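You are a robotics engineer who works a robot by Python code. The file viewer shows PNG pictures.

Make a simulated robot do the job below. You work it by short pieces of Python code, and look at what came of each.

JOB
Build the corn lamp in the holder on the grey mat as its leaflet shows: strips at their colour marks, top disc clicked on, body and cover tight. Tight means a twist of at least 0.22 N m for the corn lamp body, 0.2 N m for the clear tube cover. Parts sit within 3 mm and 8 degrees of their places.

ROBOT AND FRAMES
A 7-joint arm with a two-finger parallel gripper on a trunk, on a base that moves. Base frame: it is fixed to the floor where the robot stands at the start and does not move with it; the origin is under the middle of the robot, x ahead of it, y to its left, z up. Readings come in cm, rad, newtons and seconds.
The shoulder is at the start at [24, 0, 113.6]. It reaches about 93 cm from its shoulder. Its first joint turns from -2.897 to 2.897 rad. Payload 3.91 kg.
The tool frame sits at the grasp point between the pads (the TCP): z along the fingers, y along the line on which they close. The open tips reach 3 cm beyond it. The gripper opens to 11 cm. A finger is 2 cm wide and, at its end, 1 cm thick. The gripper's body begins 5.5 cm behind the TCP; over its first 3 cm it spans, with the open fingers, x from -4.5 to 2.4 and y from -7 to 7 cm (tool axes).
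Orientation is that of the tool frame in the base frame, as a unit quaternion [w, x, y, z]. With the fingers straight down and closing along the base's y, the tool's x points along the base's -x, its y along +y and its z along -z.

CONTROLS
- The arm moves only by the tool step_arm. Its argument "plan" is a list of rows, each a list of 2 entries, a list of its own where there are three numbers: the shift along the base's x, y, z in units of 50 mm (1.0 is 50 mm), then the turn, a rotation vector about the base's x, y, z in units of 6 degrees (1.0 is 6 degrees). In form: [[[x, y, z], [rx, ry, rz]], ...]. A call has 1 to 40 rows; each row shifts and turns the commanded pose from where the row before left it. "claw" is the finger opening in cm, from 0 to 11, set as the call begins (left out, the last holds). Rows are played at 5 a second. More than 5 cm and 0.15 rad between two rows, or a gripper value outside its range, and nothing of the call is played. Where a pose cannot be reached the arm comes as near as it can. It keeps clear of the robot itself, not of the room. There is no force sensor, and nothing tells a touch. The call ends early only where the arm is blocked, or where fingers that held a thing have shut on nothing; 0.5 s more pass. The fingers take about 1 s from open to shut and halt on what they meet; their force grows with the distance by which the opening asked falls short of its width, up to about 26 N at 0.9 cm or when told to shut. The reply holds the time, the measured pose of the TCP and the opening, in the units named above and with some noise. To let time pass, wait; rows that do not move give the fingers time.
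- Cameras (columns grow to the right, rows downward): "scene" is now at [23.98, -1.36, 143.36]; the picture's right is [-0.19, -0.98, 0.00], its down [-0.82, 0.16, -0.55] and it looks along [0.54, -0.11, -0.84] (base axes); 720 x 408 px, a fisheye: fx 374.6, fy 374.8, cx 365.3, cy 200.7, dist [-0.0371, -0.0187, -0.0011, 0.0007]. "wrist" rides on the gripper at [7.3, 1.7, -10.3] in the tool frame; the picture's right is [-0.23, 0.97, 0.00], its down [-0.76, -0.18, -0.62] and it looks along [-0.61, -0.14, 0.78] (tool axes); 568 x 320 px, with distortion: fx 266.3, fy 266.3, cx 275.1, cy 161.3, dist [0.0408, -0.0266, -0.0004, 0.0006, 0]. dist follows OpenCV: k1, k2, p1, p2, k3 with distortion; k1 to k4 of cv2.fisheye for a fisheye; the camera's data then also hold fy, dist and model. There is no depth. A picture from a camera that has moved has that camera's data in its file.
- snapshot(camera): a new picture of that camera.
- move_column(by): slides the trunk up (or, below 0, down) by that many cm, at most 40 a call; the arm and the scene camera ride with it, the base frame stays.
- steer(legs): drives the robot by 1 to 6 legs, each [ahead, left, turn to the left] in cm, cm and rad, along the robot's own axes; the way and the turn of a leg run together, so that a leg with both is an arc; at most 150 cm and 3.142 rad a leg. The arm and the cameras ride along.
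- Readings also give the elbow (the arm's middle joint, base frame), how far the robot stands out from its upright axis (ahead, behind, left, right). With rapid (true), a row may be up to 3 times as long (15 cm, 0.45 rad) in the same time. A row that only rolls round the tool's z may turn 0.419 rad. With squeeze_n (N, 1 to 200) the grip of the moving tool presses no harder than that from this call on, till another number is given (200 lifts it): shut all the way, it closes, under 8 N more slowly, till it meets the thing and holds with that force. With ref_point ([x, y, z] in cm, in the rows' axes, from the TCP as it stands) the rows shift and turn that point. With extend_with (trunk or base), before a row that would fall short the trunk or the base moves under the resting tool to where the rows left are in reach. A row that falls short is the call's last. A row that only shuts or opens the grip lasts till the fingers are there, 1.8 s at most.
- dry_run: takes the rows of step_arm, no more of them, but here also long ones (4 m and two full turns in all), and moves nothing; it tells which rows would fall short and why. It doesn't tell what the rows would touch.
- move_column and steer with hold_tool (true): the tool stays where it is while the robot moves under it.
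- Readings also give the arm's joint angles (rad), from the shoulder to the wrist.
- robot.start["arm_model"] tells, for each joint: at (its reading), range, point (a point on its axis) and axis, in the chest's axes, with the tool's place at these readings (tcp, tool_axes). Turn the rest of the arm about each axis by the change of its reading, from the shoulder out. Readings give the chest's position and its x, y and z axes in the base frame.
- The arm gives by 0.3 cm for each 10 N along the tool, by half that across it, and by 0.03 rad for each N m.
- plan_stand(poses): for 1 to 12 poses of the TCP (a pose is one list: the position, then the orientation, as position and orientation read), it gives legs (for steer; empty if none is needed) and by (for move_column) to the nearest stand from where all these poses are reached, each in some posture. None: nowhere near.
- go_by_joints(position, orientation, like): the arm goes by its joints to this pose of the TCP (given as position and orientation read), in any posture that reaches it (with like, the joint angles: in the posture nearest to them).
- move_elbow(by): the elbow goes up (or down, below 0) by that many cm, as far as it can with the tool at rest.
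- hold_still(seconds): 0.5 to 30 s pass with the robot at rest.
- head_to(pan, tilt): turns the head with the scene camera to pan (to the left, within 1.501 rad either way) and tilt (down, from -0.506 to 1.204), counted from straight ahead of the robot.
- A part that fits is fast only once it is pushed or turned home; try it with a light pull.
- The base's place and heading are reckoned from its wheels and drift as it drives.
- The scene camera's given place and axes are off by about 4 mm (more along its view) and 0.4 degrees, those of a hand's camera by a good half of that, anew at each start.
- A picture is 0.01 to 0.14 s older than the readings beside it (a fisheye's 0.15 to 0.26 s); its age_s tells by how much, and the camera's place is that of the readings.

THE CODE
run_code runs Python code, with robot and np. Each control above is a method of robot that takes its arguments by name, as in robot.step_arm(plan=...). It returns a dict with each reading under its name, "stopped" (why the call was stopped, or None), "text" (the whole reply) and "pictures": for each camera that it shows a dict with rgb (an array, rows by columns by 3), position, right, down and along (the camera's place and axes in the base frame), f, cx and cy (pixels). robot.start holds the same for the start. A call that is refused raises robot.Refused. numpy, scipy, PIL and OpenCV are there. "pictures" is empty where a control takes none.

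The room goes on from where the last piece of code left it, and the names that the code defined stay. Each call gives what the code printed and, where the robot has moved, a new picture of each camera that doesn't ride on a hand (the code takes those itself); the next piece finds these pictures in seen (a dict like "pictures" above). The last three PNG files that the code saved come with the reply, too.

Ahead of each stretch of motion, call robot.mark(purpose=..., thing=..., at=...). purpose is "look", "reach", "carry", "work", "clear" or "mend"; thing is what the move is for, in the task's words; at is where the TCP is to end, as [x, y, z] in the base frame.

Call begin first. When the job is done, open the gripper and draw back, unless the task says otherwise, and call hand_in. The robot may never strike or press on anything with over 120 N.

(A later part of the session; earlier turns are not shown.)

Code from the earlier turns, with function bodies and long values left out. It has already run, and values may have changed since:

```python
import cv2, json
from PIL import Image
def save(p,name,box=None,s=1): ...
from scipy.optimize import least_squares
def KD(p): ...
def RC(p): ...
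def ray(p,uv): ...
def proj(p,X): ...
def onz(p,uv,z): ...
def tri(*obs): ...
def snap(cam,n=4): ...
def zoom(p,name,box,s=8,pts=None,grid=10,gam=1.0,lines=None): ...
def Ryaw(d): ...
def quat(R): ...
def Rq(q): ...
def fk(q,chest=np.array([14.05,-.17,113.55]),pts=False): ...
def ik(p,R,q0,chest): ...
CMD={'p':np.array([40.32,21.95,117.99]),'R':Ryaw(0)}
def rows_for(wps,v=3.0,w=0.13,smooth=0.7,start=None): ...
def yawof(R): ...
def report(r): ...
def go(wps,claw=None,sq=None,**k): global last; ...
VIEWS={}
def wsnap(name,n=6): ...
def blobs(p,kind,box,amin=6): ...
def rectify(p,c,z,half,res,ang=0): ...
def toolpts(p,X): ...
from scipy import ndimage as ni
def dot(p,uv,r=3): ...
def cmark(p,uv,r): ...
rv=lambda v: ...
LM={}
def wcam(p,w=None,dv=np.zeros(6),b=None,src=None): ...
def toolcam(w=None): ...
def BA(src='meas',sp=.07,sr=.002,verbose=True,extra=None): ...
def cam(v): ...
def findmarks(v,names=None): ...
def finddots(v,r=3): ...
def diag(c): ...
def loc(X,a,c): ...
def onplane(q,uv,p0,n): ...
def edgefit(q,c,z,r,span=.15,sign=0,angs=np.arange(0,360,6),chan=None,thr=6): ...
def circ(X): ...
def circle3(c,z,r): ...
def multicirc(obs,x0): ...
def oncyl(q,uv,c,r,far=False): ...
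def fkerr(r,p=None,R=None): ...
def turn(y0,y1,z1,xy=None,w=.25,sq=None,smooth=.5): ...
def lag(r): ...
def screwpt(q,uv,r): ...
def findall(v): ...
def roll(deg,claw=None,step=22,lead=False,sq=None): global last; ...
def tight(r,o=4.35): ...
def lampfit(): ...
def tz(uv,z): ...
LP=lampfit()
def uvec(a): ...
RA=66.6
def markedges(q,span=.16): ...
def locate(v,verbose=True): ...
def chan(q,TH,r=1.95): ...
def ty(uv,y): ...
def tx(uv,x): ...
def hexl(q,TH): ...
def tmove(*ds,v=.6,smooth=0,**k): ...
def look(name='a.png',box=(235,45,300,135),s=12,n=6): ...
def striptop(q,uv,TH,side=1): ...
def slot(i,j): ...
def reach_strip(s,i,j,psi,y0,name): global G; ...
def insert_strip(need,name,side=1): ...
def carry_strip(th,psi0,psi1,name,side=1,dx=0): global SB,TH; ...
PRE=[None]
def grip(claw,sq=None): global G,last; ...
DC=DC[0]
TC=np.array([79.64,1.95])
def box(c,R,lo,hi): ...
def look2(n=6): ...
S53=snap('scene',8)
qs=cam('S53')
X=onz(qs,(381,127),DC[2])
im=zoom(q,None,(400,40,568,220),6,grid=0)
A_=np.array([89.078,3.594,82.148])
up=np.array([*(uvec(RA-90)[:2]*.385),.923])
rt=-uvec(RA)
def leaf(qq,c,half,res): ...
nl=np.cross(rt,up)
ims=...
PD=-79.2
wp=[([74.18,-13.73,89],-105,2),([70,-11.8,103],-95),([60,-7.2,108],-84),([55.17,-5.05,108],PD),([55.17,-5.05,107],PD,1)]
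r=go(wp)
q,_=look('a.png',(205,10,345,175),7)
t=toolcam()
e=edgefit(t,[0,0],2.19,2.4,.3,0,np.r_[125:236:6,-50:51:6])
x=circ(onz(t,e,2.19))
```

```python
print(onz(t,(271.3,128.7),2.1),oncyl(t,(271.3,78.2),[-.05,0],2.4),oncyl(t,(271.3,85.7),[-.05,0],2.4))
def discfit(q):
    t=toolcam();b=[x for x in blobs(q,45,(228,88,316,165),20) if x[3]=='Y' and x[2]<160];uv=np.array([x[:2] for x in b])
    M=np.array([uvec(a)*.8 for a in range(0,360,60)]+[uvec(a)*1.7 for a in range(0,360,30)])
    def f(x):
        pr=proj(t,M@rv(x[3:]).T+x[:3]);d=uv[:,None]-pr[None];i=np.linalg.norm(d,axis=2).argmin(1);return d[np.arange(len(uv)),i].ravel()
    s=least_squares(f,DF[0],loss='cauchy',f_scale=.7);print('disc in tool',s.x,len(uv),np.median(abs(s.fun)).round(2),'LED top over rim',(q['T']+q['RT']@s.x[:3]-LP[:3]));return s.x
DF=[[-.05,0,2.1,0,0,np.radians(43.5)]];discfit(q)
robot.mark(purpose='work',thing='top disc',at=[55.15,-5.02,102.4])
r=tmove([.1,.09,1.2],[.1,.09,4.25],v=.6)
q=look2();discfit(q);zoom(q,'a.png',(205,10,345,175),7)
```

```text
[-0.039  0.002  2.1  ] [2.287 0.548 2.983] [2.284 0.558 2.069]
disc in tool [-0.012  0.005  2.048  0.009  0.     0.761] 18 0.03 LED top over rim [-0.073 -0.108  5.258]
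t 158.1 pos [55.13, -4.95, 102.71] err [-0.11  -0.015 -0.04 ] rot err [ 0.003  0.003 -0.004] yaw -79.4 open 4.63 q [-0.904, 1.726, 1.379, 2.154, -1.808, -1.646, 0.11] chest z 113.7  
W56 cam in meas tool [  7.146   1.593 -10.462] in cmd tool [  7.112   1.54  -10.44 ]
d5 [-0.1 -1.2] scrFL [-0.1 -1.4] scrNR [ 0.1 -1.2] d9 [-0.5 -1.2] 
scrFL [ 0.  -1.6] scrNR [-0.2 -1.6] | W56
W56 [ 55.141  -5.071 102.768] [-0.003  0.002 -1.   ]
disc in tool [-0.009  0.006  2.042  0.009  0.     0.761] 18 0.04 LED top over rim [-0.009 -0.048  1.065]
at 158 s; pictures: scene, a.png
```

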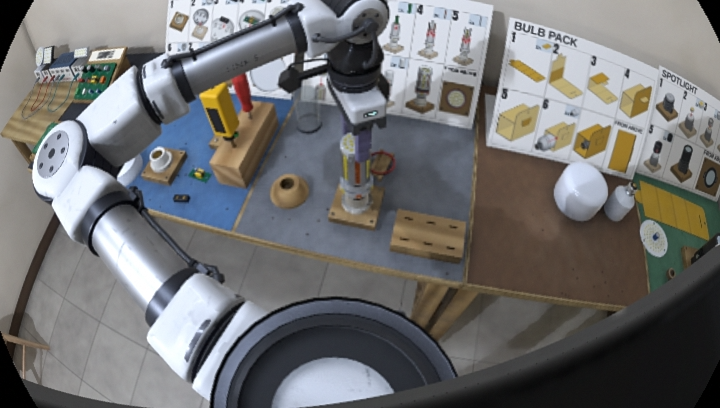

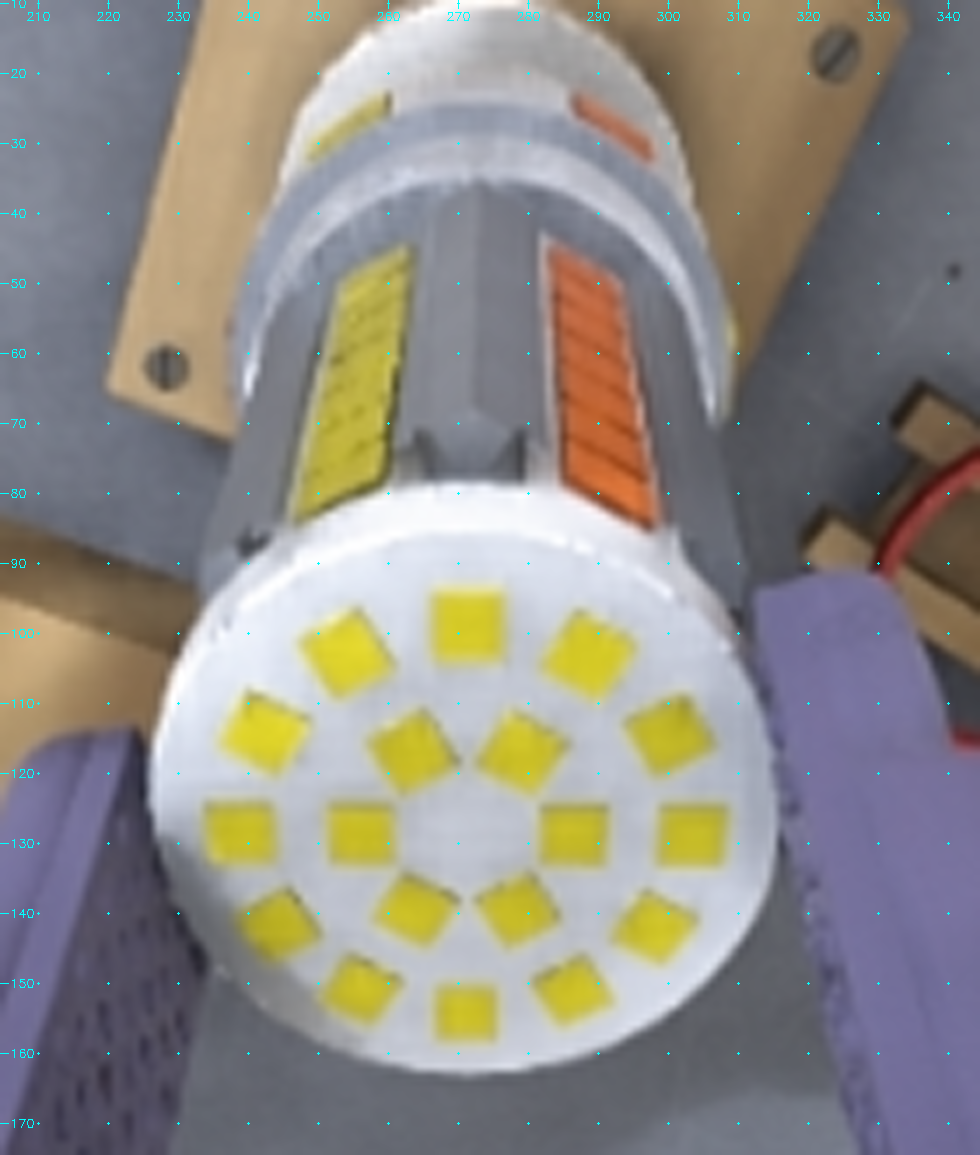

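```python
Wa=q
r=tmove([0,0,.9],v=.25)
q=look2();discfit(q);zoom(q,'a.png',(205,10,345,175),7);Wb=q
def shift(a,b,box):
    f=lambda p:cv2.cvtColor(p['rgb'][box[1]:box[3],box[0]:box[2]],cv2.COLOR_RGB2GRAY).astype(np.float32)
    w=np.eye(2,3,dtype=np.float32);_,w=cv2.findTransformECC(f(a),f(b),w,cv2.MOTION_TRANSLATION,(3,100,1e-6),None,3);return w[:,2]
print('body shift px',shift(Wa,Wb,(243,20,305,76)))
```

```text
t 159.1 pos [55.15, -5.03, 102.58] err [-0.09  -0.095  0.73 ] rot err [ 0.001 -0.006  0.001] yaw -79.1 open 4.63 q [-0.908, 1.717, 1.384, 2.159, -1.794, -1.641, 0.11] chest z 113.61  
W57 cam in meas tool [  7.308   1.688 -10.435] in cmd tool [  7.24    1.514 -11.17 ]
d5 [ 0.4 -0.8] scrFL [ 0.3 -0.2] scrNR [0.5 0. ] d9 [0.4 0.1] 
scrFL [ 0.3 -0.6] scrNR [ 0.2 -0.2] | W57
W57 [ 55.12   -5.069 102.567] [ 0.006  0.    -1.   ]
disc in tool [-0.011  0.004  2.044  0.005 -0.001  0.761] 18 0.04 LED top over rim [-0.014 -0.053  0.862]
body shift px [-1.225  0.794]
at 159 s; pictures: scene, a.png
```

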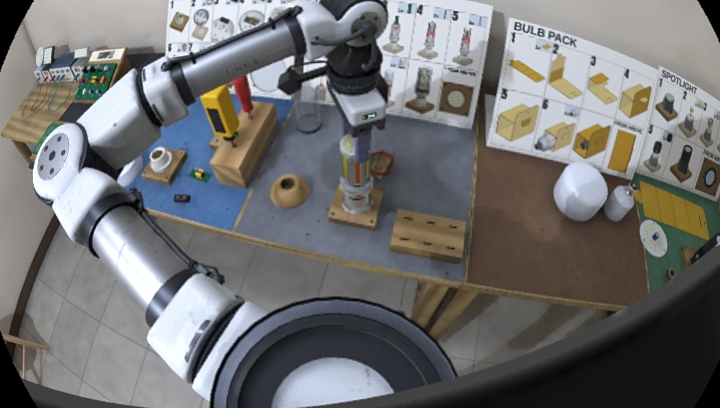

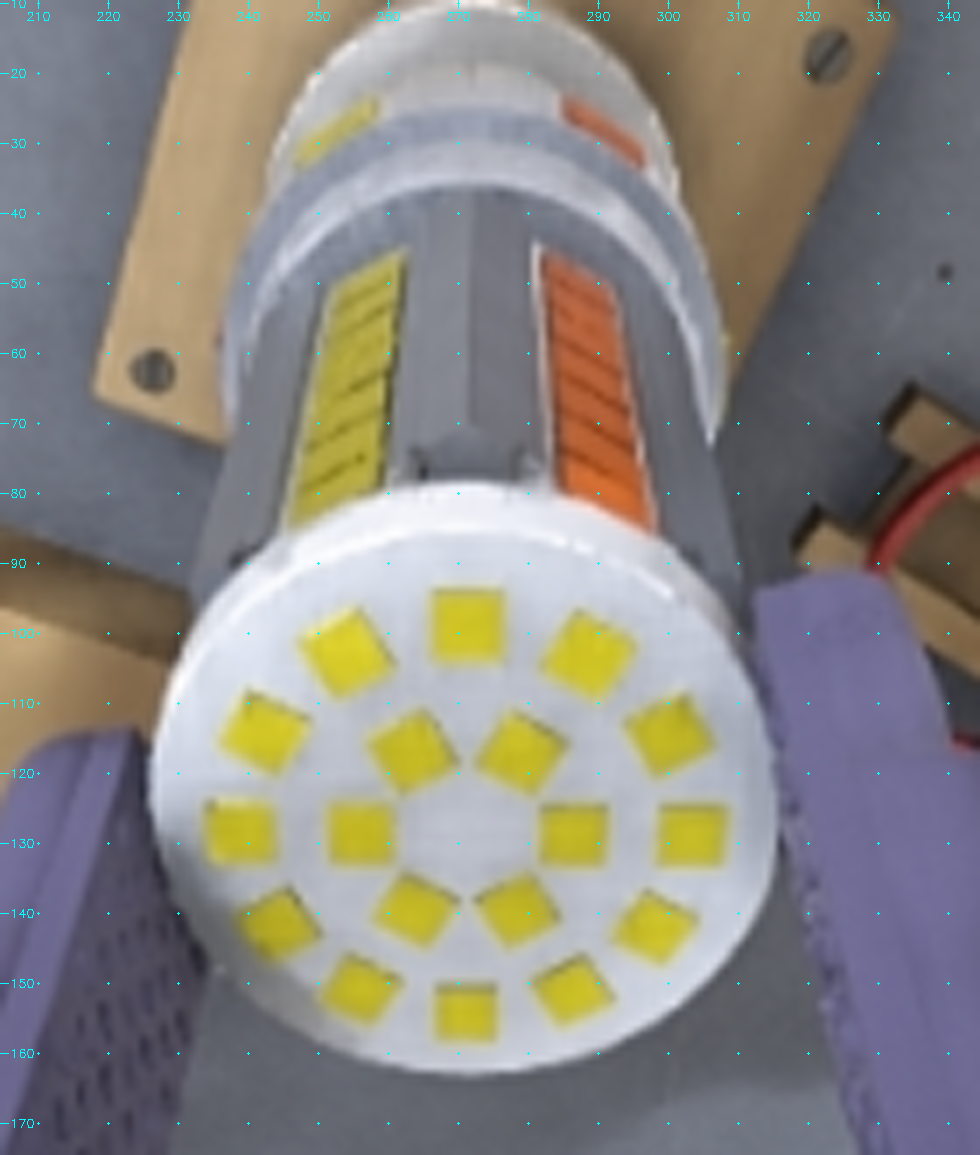

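```python
r=tmove([0,0,-.95],v=.3)
q=look2();discfit(q);zoom(q,'a.png',(205,10,345,175),7);Wc=q
print('body shift px',shift(Wb,Wc,(243,20,305,76)),shift(Wb,Wc,(250,62,298,78)),'before press',shift(Wb,Wa,(250,62,298,78)))
```

```text
t 160.1 pos [55.16, -5.02, 102.59] err [-0.08  -0.085 -0.21 ] rot err [-0.003 -0.003 -0.004] yaw -79.4 open 4.63 q [-0.909, 1.717, 1.379, 2.161, -1.798, -1.642, 0.11] chest z 113.72  
W58 cam in meas tool [  7.296   1.696 -10.328] in cmd tool [  7.252   1.608 -10.1  ]
d5 [0.1 0.6] scrFL [0.2 0.3] scrNR [0.1 0.3] d9 [-0.4  0.1] 
scrFL [0.2 0.4] scrNR [-0.   0.1] | W58
W58 [ 55.157  -5.006 102.548] [ 0.003 -0.002 -1.   ]
disc in tool [-0.011  0.004  2.045  0.005 -0.001  0.761] 18 0.05 LED top over rim [0.018 0.004 0.842]
body shift px [0.194 0.04 ] [0.062 0.006] before press [ 0.68  -1.798]
at 160 s; pictures: scene, a.png
```

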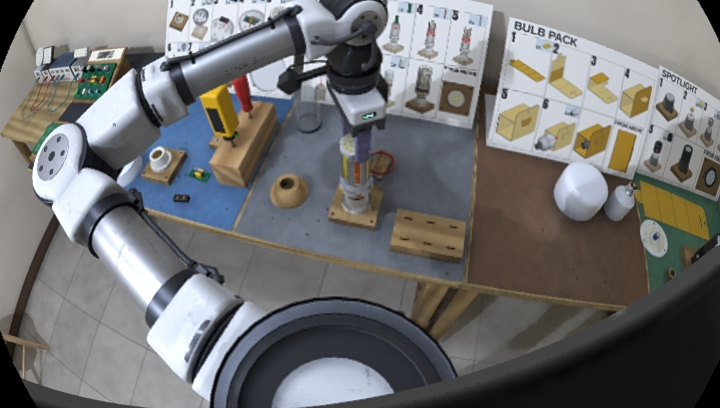

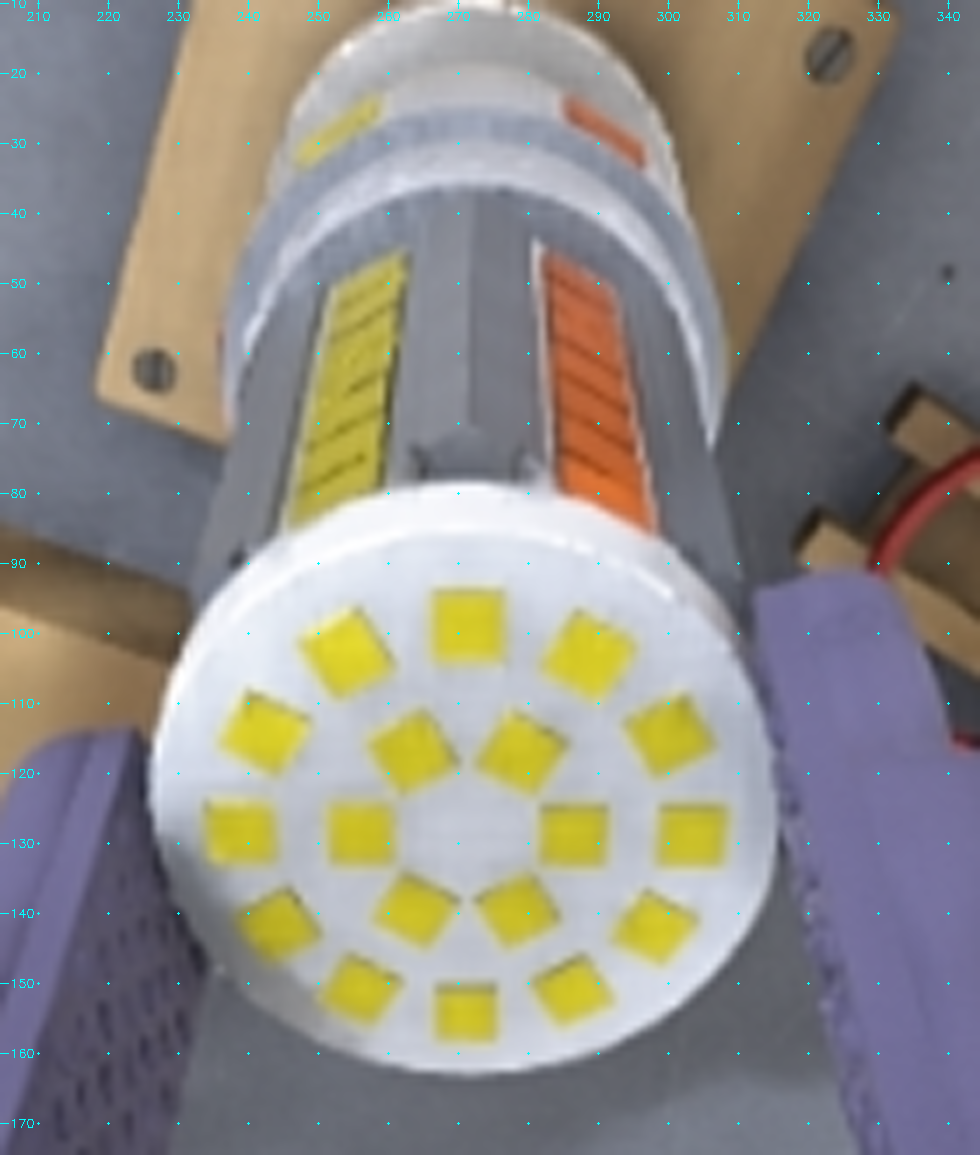

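```python
robot.mark(purpose='clear',thing='top disc',at=list(CMD['p']))
r=grip(7.8)
q=look2();DF[0][2]=2.25;discfit(q);print(shift(Wb,q,(250,58,298,74)));We=q
red=[1,-.7,-.3];RG=np.array([64.15,-11.62,83.6])
for nm,rr,sg,rg in(('outer',3.0,-1,0),('inner',2.7,1,180)):
    obs=[]
    for v in('W12','W16','W21','W54','W52','W49','W58'):
        qq=cam(v);a0=np.degrees(np.arctan2(*(RG-qq['position'])[1::-1]));e=edgefit(qq,RG,RG[2],rr,.25,sg,a0+rg+np.arange(-80,81,6),chan=red)
        if len(e)>5:obs.append((qq,e))
    x=multicirc(obs,[*RG,rr]);print(nm,x)
    if nm=='outer':RG=x[0][:3]
qq=cam('W54');Image.fromarray(rectify(qq,RG,RG[2],4.5,.012)).save('a.png')
zoom(qq,'b.png',(30,105,190,215),7)
q3=cam('W3');c3=np.mean([LM[k] for k in LM if k[0]=='m'],0)
for uv in((271,36),(271,41.8),(271,47),(271,52),(271,56.4)):print(uv,[(r_,round(oncyl(q3,uv,c3,r_)[2]-c3[2],2)) for r_ in(2.5,2.6,2.65,2.7,3.0)])
qq=cam('W52');zoom(qq,'c.png',(200,10,300,110),10,lines=[proj(qq,circle3(LP,LP[2]-8.75,3.0)),proj(qq,circle3(LP,LP[2]-8.75,2.65)),proj(qq,circle3(LP,LP[2]-7.55,2.5))])
```

```text
t 160.9 pos [55.22, -4.82, 102.76] err [-0.02   0.115 -0.04 ] rot err [-0.001 -0.002 -0.004] yaw -79.4 open 7.83 q [-0.911, 1.719, 1.375, 2.159, -1.801, -1.646, 0.113] chest z 113.76  
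W59 cam in meas tool [  7.213   1.726 -10.389] in cmd tool [  7.338   1.746 -10.34 ]
d5 [ 0.1 -0.7] scrFL [ 0.  -1.1] scrNR [ 0.  -0.7] d9 [-0.7 -0.6] 
scrFL [ 0.3 -0.9] scrNR [-0.1 -0.9] | W59
W59 [ 55.215  -4.905 102.738] [ 0.002 -0.001 -1.   ]
disc in tool [-0.119 -0.052  2.234  0.003  0.005  0.76 ] 18 0.04 LED top over rim [ 0.038 -0.009  0.844]
[-0.255  1.228]
outer (array([ 64.269, -11.639,  83.575,   2.958]), np.float64(0.2996927869769828))
inner (array([ 64.269, -11.637,  83.542,   2.65 ]), np.float64(0.19307926597439326))
(271, 36) [(2.5, np.float64(-11.79)), (2.6, np.float64(-11.38)), (2.65, np.float64(-11.18)), (2.7, np.float64(-10.97)), (3.0, np.float64(-9.76))]
(271, 41.8) [(2.5, np.float64(-10.35)), (2.6, np.float64(-9.97)), (2.65, np.float64(-9.78)), (2.7, np.float64(-9.59)), (3.0, np.float64(-8.46))]
(271, 47) [(2.5, np.float64(-9.2)), (2.6, np.float64(-8.84)), (2.65, np.float64(-8.66)), (2.7, np.float64(-8.49)), (3.0, np.float64(-7.43))]
(271, 52) [(2.5, np.float64(-8.19)), (2.6, np.float64(-7.86)), (2.65, np.float64(-7.69)), (2.7, np.float64(-7.52)), (3.0, np.float64(-6.52))]
(271, 56.4) [(2.5, np.float64(-7.38)), (2.6, np.float64(-7.06)), (2.65, np.float64(-6.9)), (2.7, np.float64(-6.74)), (3.0, np.float64(-5.79))]
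at 161 s; pictures: scene, a.png, b.png, c.png
```

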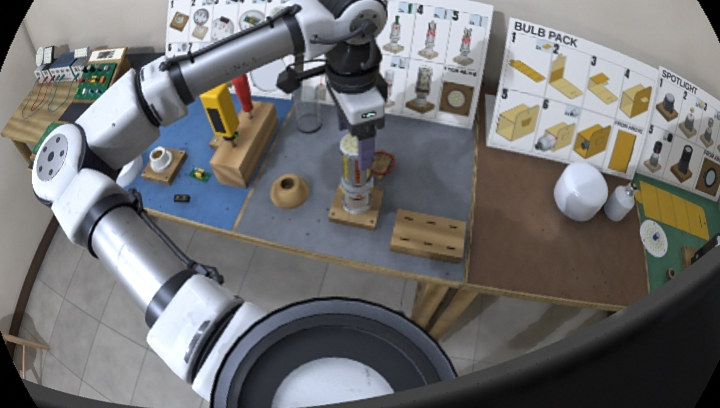

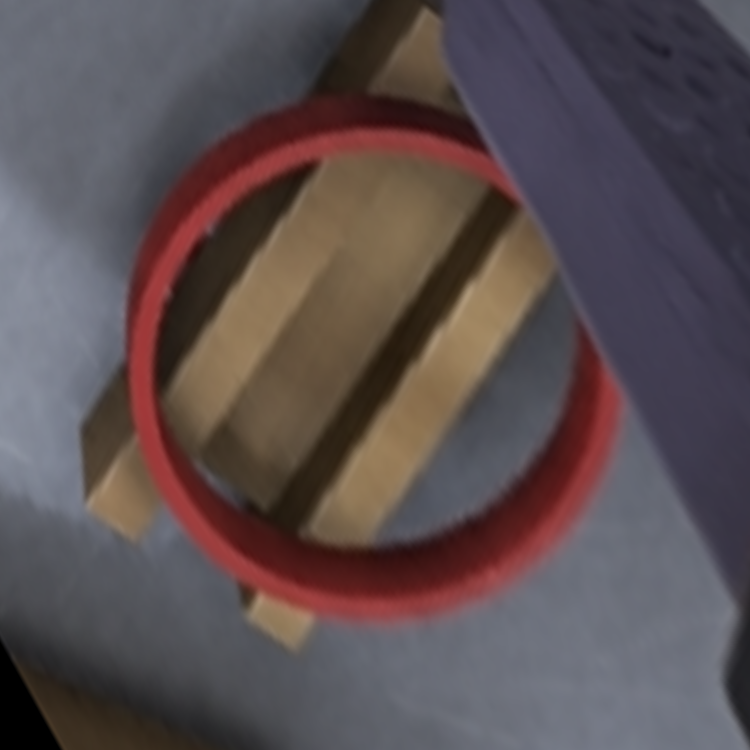

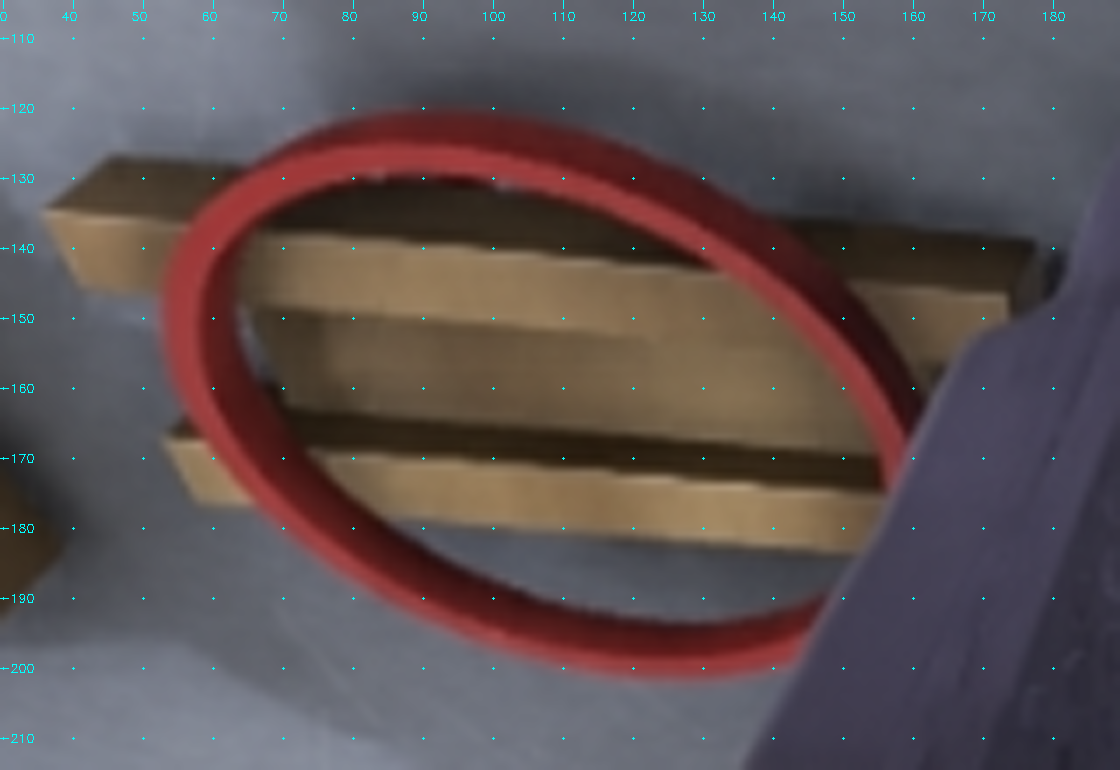

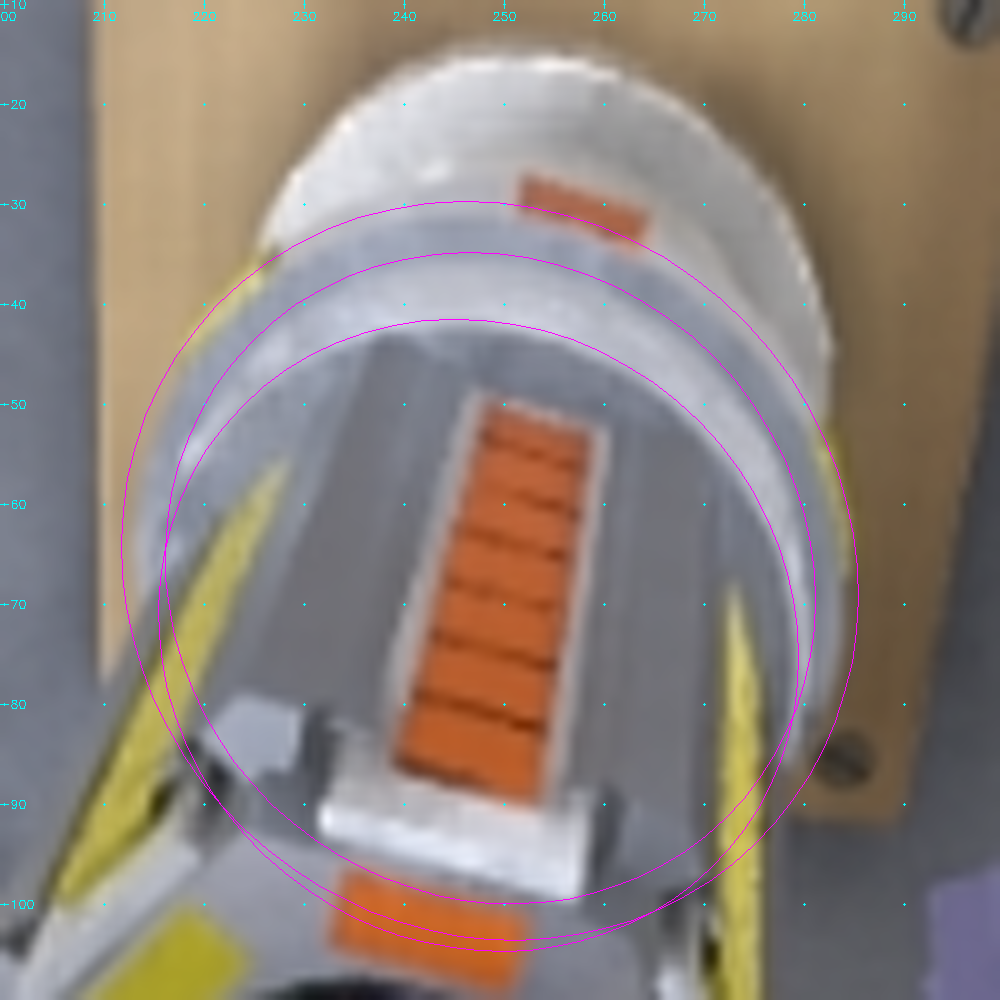

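```python
robot.mark(purpose='reach',thing='red ring',at=[64.27,-11.64,85.85])
wp=[([55.3,-5,105.2],-78),([62.5,-10.4,105],-70),([64.27,-11.64,99],-67),([64.27,-11.64,90],-67),([64.27,-11.64,85.85],-67,1.3)]
r=go(wp)
q=look2();save(q,'a.png',None,2.5)
def ringfit(q,z0):
    t=toolcam();t['rgb']=q['rgb'];x=np.array([0,0,z0,0,0.])
    for it in range(2):
        e1=edgefit(t,x,x[2],2.95,.25,-1,np.arange(115,250,5),chan=red);e2=edgefit(t,x,x[2],2.65,.25,1,np.arange(-60,75,5),chan=red)
        def f(x):
            R=rv([x[3],x[4],0]);o=[]
            for e,r_ in((e1,2.955),(e2,2.65)):
                d=ray(t,e);X=t['position']+d*((x[:3]-t['position'])@R[:,2]/(d@R[:,2]))[:,None];o.append(np.linalg.norm(X-x[:3],axis=1)-r_)
            return np.r_[np.concatenate(o),x[3:]*1.0]
        s=least_squares(f,x,loss='soft_l1',f_scale=.015);x=s.x
    print('ring in tool',x,len(e1),len(e2),s.fun.std().round(3));return x
try:ringfit(q,q['T'][2]-83.56)
except Exception as ex:print('no ring',ex)
```

```text
t 164.1 pos [64.27, -11.9, 85.76] err [ 0.   -0.26 -0.09] rot err [ 0.001  0.002 -0.004] yaw -67.3 open 7.83 q [-0.607, 1.545, 1.73, 1.806, -1.508, -1.424, -0.031] chest z 113.44  
W60 cam in meas tool [  7.369   1.618 -10.55 ] in cmd tool [  7.105   1.56  -10.47 ]

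| W60
W60 [ 64.27 -11.9   85.76] [-0.002  0.001 -1.   ]
ring in tool [ 0.221  0.073  2.234  0.001 -0.007] 27 27 0.008
at 164 s; pictures: scene, a.png
```

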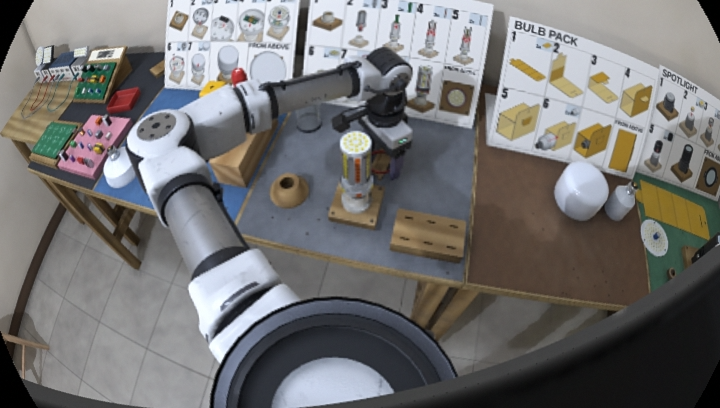

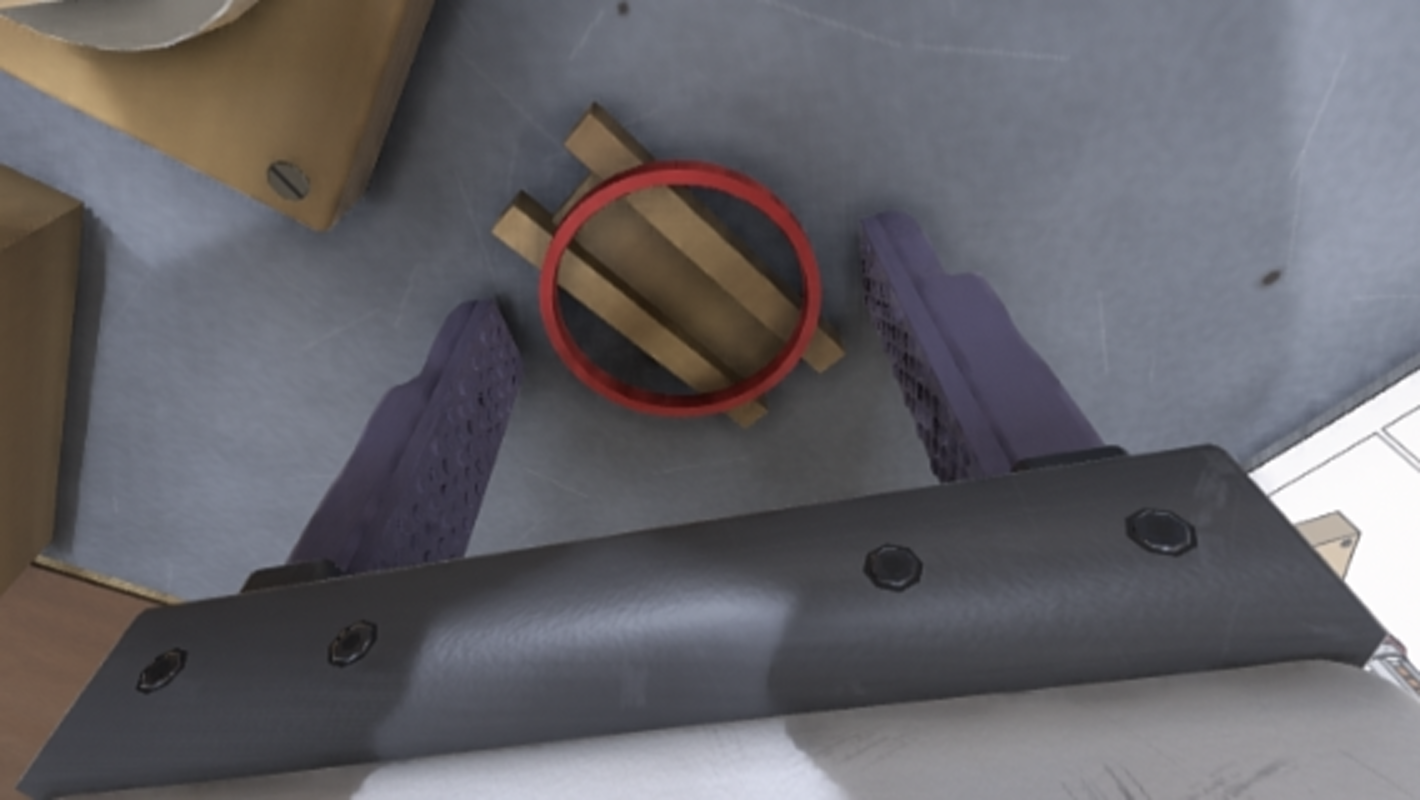

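```python
PRE[0]=[.2,.07,-.17]
r=grip(0,14)
if r['opening']>6.0:r=grip(0)
assert 5.5<r['opening']<6.0
robot.mark(purpose='carry',thing='red ring',at=[55.15,-5.02,95.4])
p0=CMD['p']
wp=[([p0[0],p0[1],88],-67,1.5),([p0[0],p0[1],102],-67),([62,-10,105.5],-67),([55.2,-5.02,105.3],-67),([55.2,-5.02,104.1],-67,.7)]
r=go(wp)
q=look2();zoom(q,'a.png',(195,10,345,185),7);xr=ringfit(q,2.4)
def discfit(q,z0=None):
    t=toolcam();x0=np.r_[(LP[:3]+[0,0,.85]-q['T'])@q['RT'],0,0,0.761+np.radians(yawof(q['RT'])+79.3)]
    M=np.array([uvec(a)*.8 for a in range(0,360,60)]+[uvec(a)*1.7 for a in range(0,360,30)])
    pr=proj(t,M@rv(x0[3:]).T+x0[:3]);lo=pr.min(0).astype(int)-10;hi=pr.max(0).astype(int)+10
    b=[x for x in blobs(q,45,(max(lo[0],0),max(lo[1],0),hi[0],hi[1]),15) if x[3]=='Y' and x[2]<260];uv=np.array([x[:2] for x in b])
    uv=uv[np.linalg.norm(uv[:,None]-pr[None],axis=2).min(1)<6]
    def f(x):
        pr=proj(t,M@rv(x[3:]).T+x[:3]);d=uv[:,None]-pr[None];i=np.linalg.norm(d,axis=2).argmin(1);return np.r_[d[np.arange(len(uv)),i].ravel(),x[3:5]*10]
    s=least_squares(f,x0,loss='cauchy',f_scale=.7);print('disc in tool',s.x,len(uv),np.median(abs(s.fun)).round(2),'predicted',x0[:3]);return s.x
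xd=discfit(q);print('need',xd[:3]-xr[:3])
```

```text
t 165.3 pos [64.15, -11.57, 85.97] err [-0.106 -0.141 -0.05 ] rot err [-0.001  0.003 -0.007] yaw -67.4 open 5.87 q [-0.616, 1.546, 1.726, 1.813, -1.51, -1.426, -0.028] chest z 113.44  
t 168.6 pos [55.15, -4.87, 103.98] err [-0.05  0.15 -0.12] rot err [ 0.001  0.002 -0.007] yaw -67.4 open 5.83 q [-0.911, 1.761, 1.363, 2.145, -1.845, -1.639, -0.089] chest z 113.68  
W61 cam in meas tool [  7.158   1.594 -10.45 ] in cmd tool [  7.287   1.67  -10.34 ]
d5 [ 0.1 -1.6] scrNR [ 0.1 -1.5] d9 [-0.3 -1.2] 
scrFL [ 0.3 -1.8] scrNR [-0.1 -1.8] | W61
W61 [ 55.168  -5.021 104.022] [-0.001  0.001 -1.   ]
ring in tool [-0.143  0.015  2.479 -0.    -0.014] 27 27 0.007
disc in tool [-0.03   0.011  3.538  0.005  0.003  0.97 ] 18 0.03 predicted [-0.002 -0.013  3.511]
need [ 0.113 -0.004  1.058]
at 169 s; pictures: scene, a.png
```

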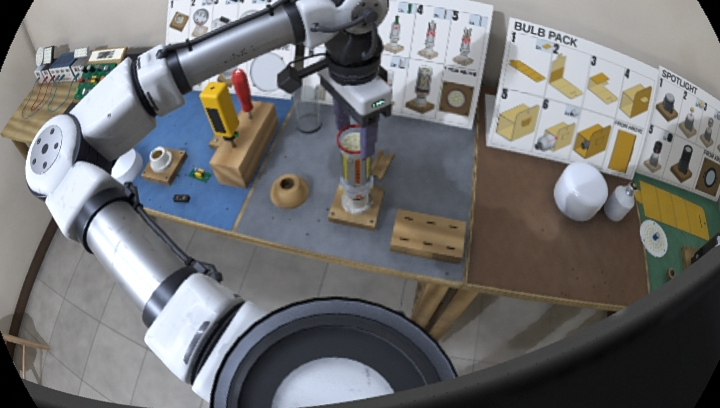

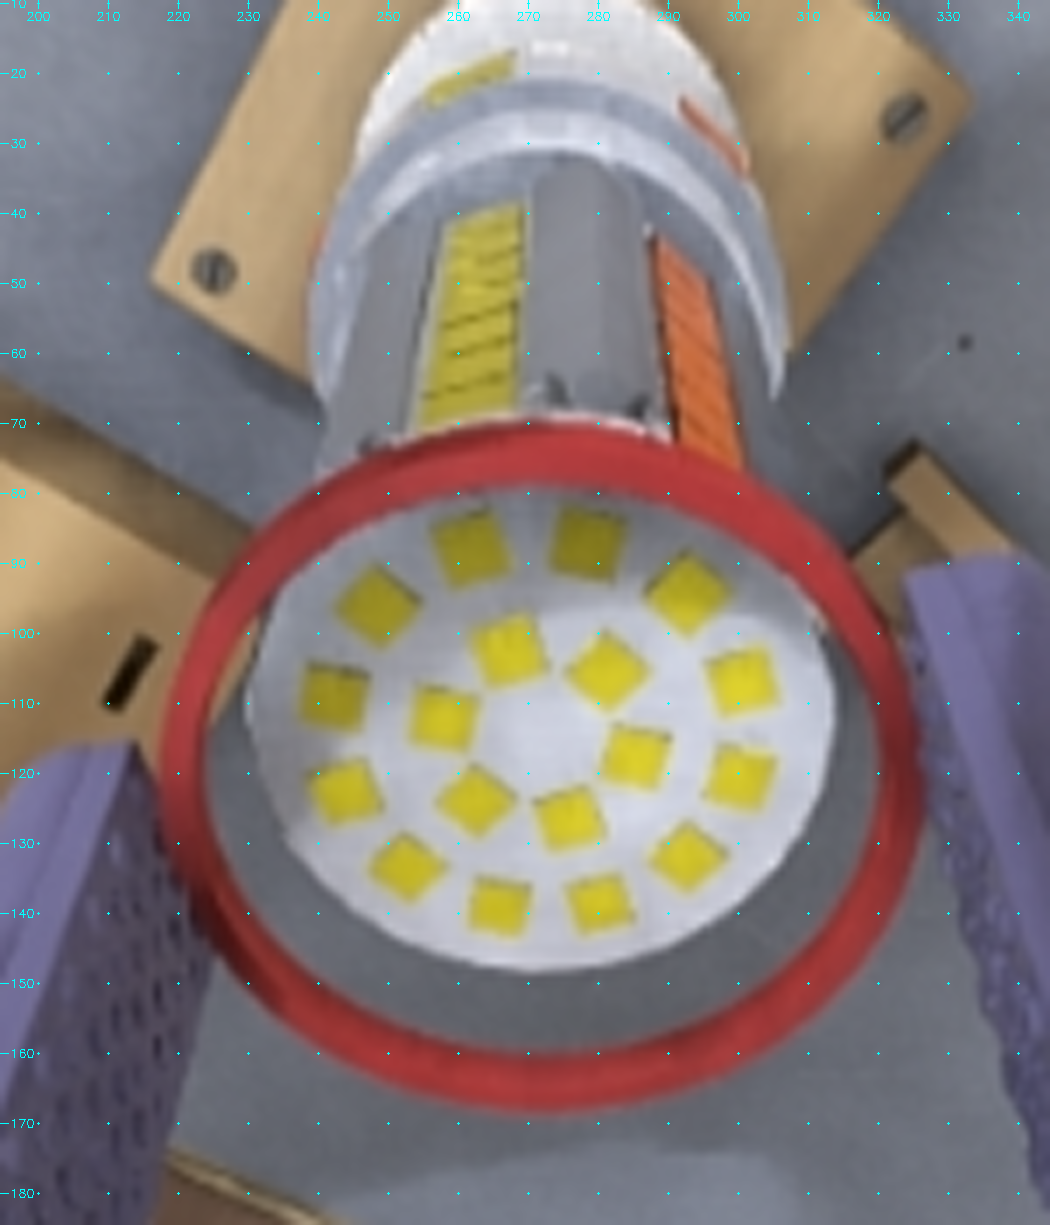

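```python
Wr=q
r=tmove([.115,0,.35],[.115,0,2.55],v=.4)
q=look2();zoom(q,'a.png',(195,10,345,185),7);xd=discfit(q);print('need',xd[:3]-xr[:3])
def ringedge(q):
    t=toolcam();t['rgb']=q['rgb'];e=edgefit(t,xr,3.05,2.95,.5,-1,[-30,14,55],chan=red);return e.ravel()
print(ringedge(Wr),ringedge(q))
```

```text
t 170.4 pos [54.9, -5.02, 101.54] err [-0.255 -0.106 -0.01 ] rot err [-0.001  0.003 -0.007] yaw -67.4 open 5.83 q [-0.911, 1.726, 1.414, 2.168, -1.789, -1.613, -0.098] chest z 113.68  
W62 cam in meas tool [  7.25    1.772 -10.401] in cmd tool [  7.233   1.576 -10.39 ]
d5 [-1.9  0.1] scrFL [-2.   0.1] scrNR [-1.7  0.2] d9 [-1.9  0.1] 
scrFL [-1.8 -0.1] scrNR [-1.9  0. ] | W62
W62 [ 55.07   -5.003 101.513] [-0.002 -0.    -1.   ]
disc in tool [-0.064  0.093  1.013  0.002 -0.001  0.97 ] 18 0.03 predicted [-0.052  0.069  1.002]
need [ 0.079  0.077 -1.467]
[232.692  84.29  272.83   69.931 310.067  84.065] [232.692  84.29  272.837  69.421 310.067  84.065]
at 170 s; pictures: scene, a.png
```

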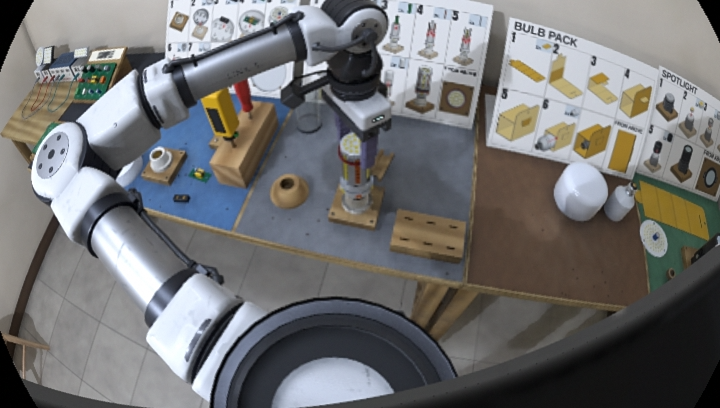

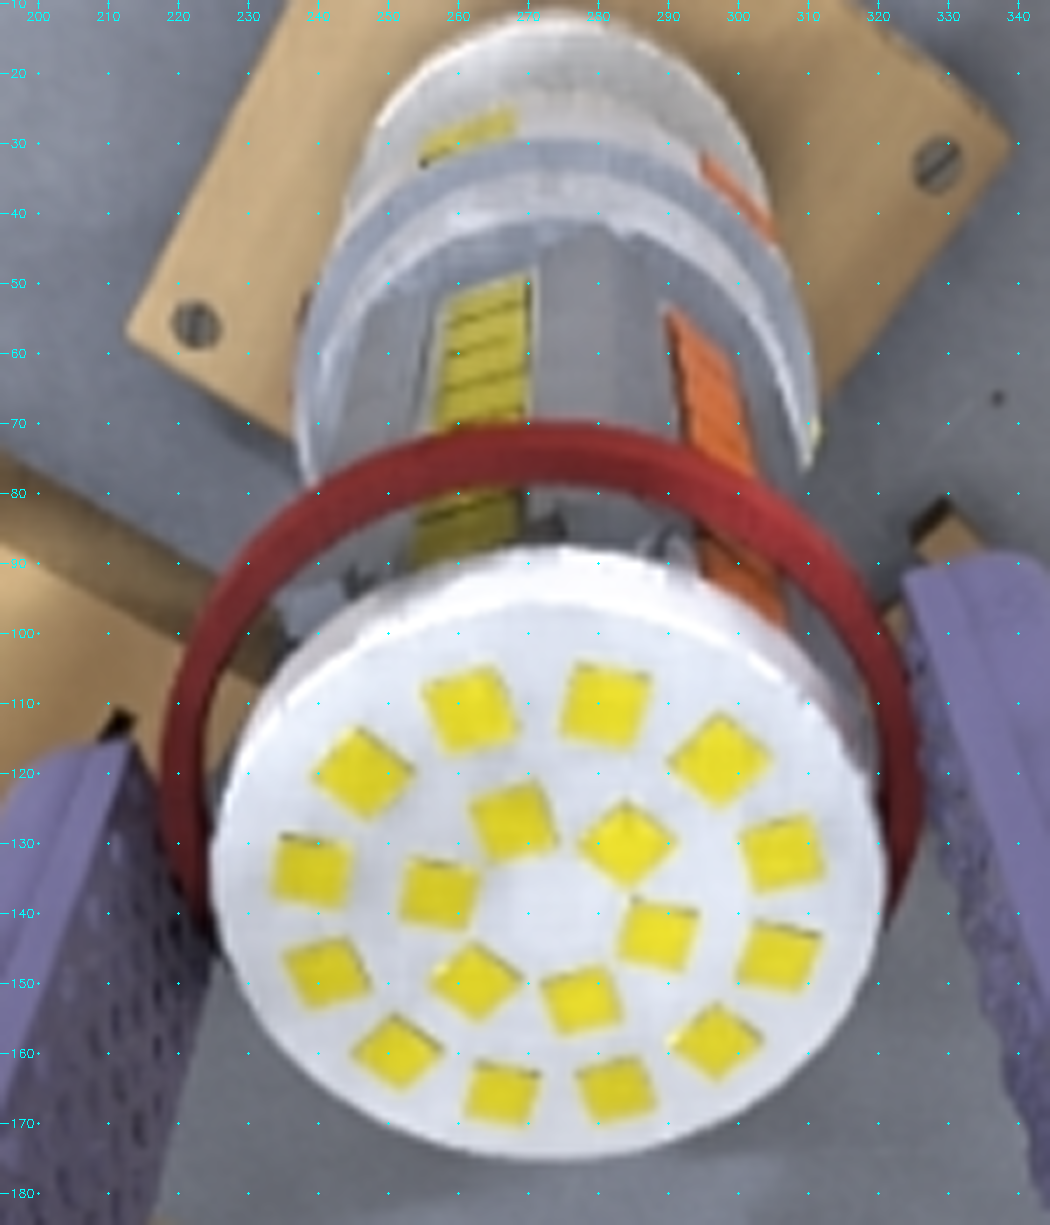

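```python
r=tmove([.07,.06,.8],[.07,.06,6.1],v=.9)
q=look2();zoom(q,'a.png',(185,10,355,215),5);print(ringedge(q))
robot.mark(purpose='clear',thing='red ring',at=[55.15,-5.02,105])
r=grip(7.8)
q=look2();zoom(q,'b.png',(195,20,345,150),8)
def ringz(q,an):
    a0=np.degrees(np.arctan2(*(q['position']-LP[:3])[1::-1]));o=[]
    g=q['rgb'].astype(float)@np.array(red)
    for a in an:
        zs=np.arange(89.5,93.5,.02);uv=proj(q,np.array([[*(LP[:3]+uvec(a0+a)*2.65)[:2],z] for z in zs]));s=ni.map_coordinates(g,uv.T[::-1],order=1);k=np.where(s>.5*s.max())[0];o.append(round(zs[k[-1]],2))
    return o
print('ring top',ringz(q,(-45,-20,0,20,45)),'shoulder',LP[2]-8.85)
S=snap('scene',8);VIEWS['S64']=S;zoom(cam('S64'),'c.png',(325,140,390,230),12)
```

```text
t 172.3 pos [55.07, -4.77, 95.25] err [-0.113  0.056 -0.2  ] rot err [-0.001  0.003 -0.007] yaw -67.4 open 5.83 q [-0.909, 1.655, 1.55, 2.19, -1.651, -1.539, -0.105] chest z 113.66  
W63 cam in meas tool [  7.07    1.632 -10.421] in cmd tool [  7.148   1.629 -10.22 ]
d5 [-2.  -2.1] scrNR [-1.9 -1.7] d9 [-2.  -1.3] 
scrNR [-2.2 -2.4] | W63
W63 [55.26  -4.892 95.335] [-0.002 -0.    -1.   ]
[232.692  84.29  272.83   69.931 310.067  84.065]
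t 173.0 pos [55.05, -4.77, 95.3] err [-0.133  0.056 -0.15 ] rot err [-0.001  0.003 -0.007] yaw -67.4 open 7.82 q [-0.909, 1.655, 1.548, 2.19, -1.653, -1.539, -0.105] chest z 113.66  
W64 cam in meas tool [  7.07    1.632 -10.421] in cmd tool [  7.156   1.611 -10.27 ]
d5 [-2.  -2.1] scrNR [-1.8 -1.8] d9 [-2.  -1.3] 
scrNR [-2.1 -2.3] | W64
W64 [55.234 -4.892 95.386] [-0.002 -0.    -1.   ]
ring top [np.float64(91.22), np.float64(91.58), np.float64(91.92), np.float64(92.26), np.float64(92.8)] shoulder 90.8106165784653
at 173 s; pictures: scene, a.png, b.png, c.png
```

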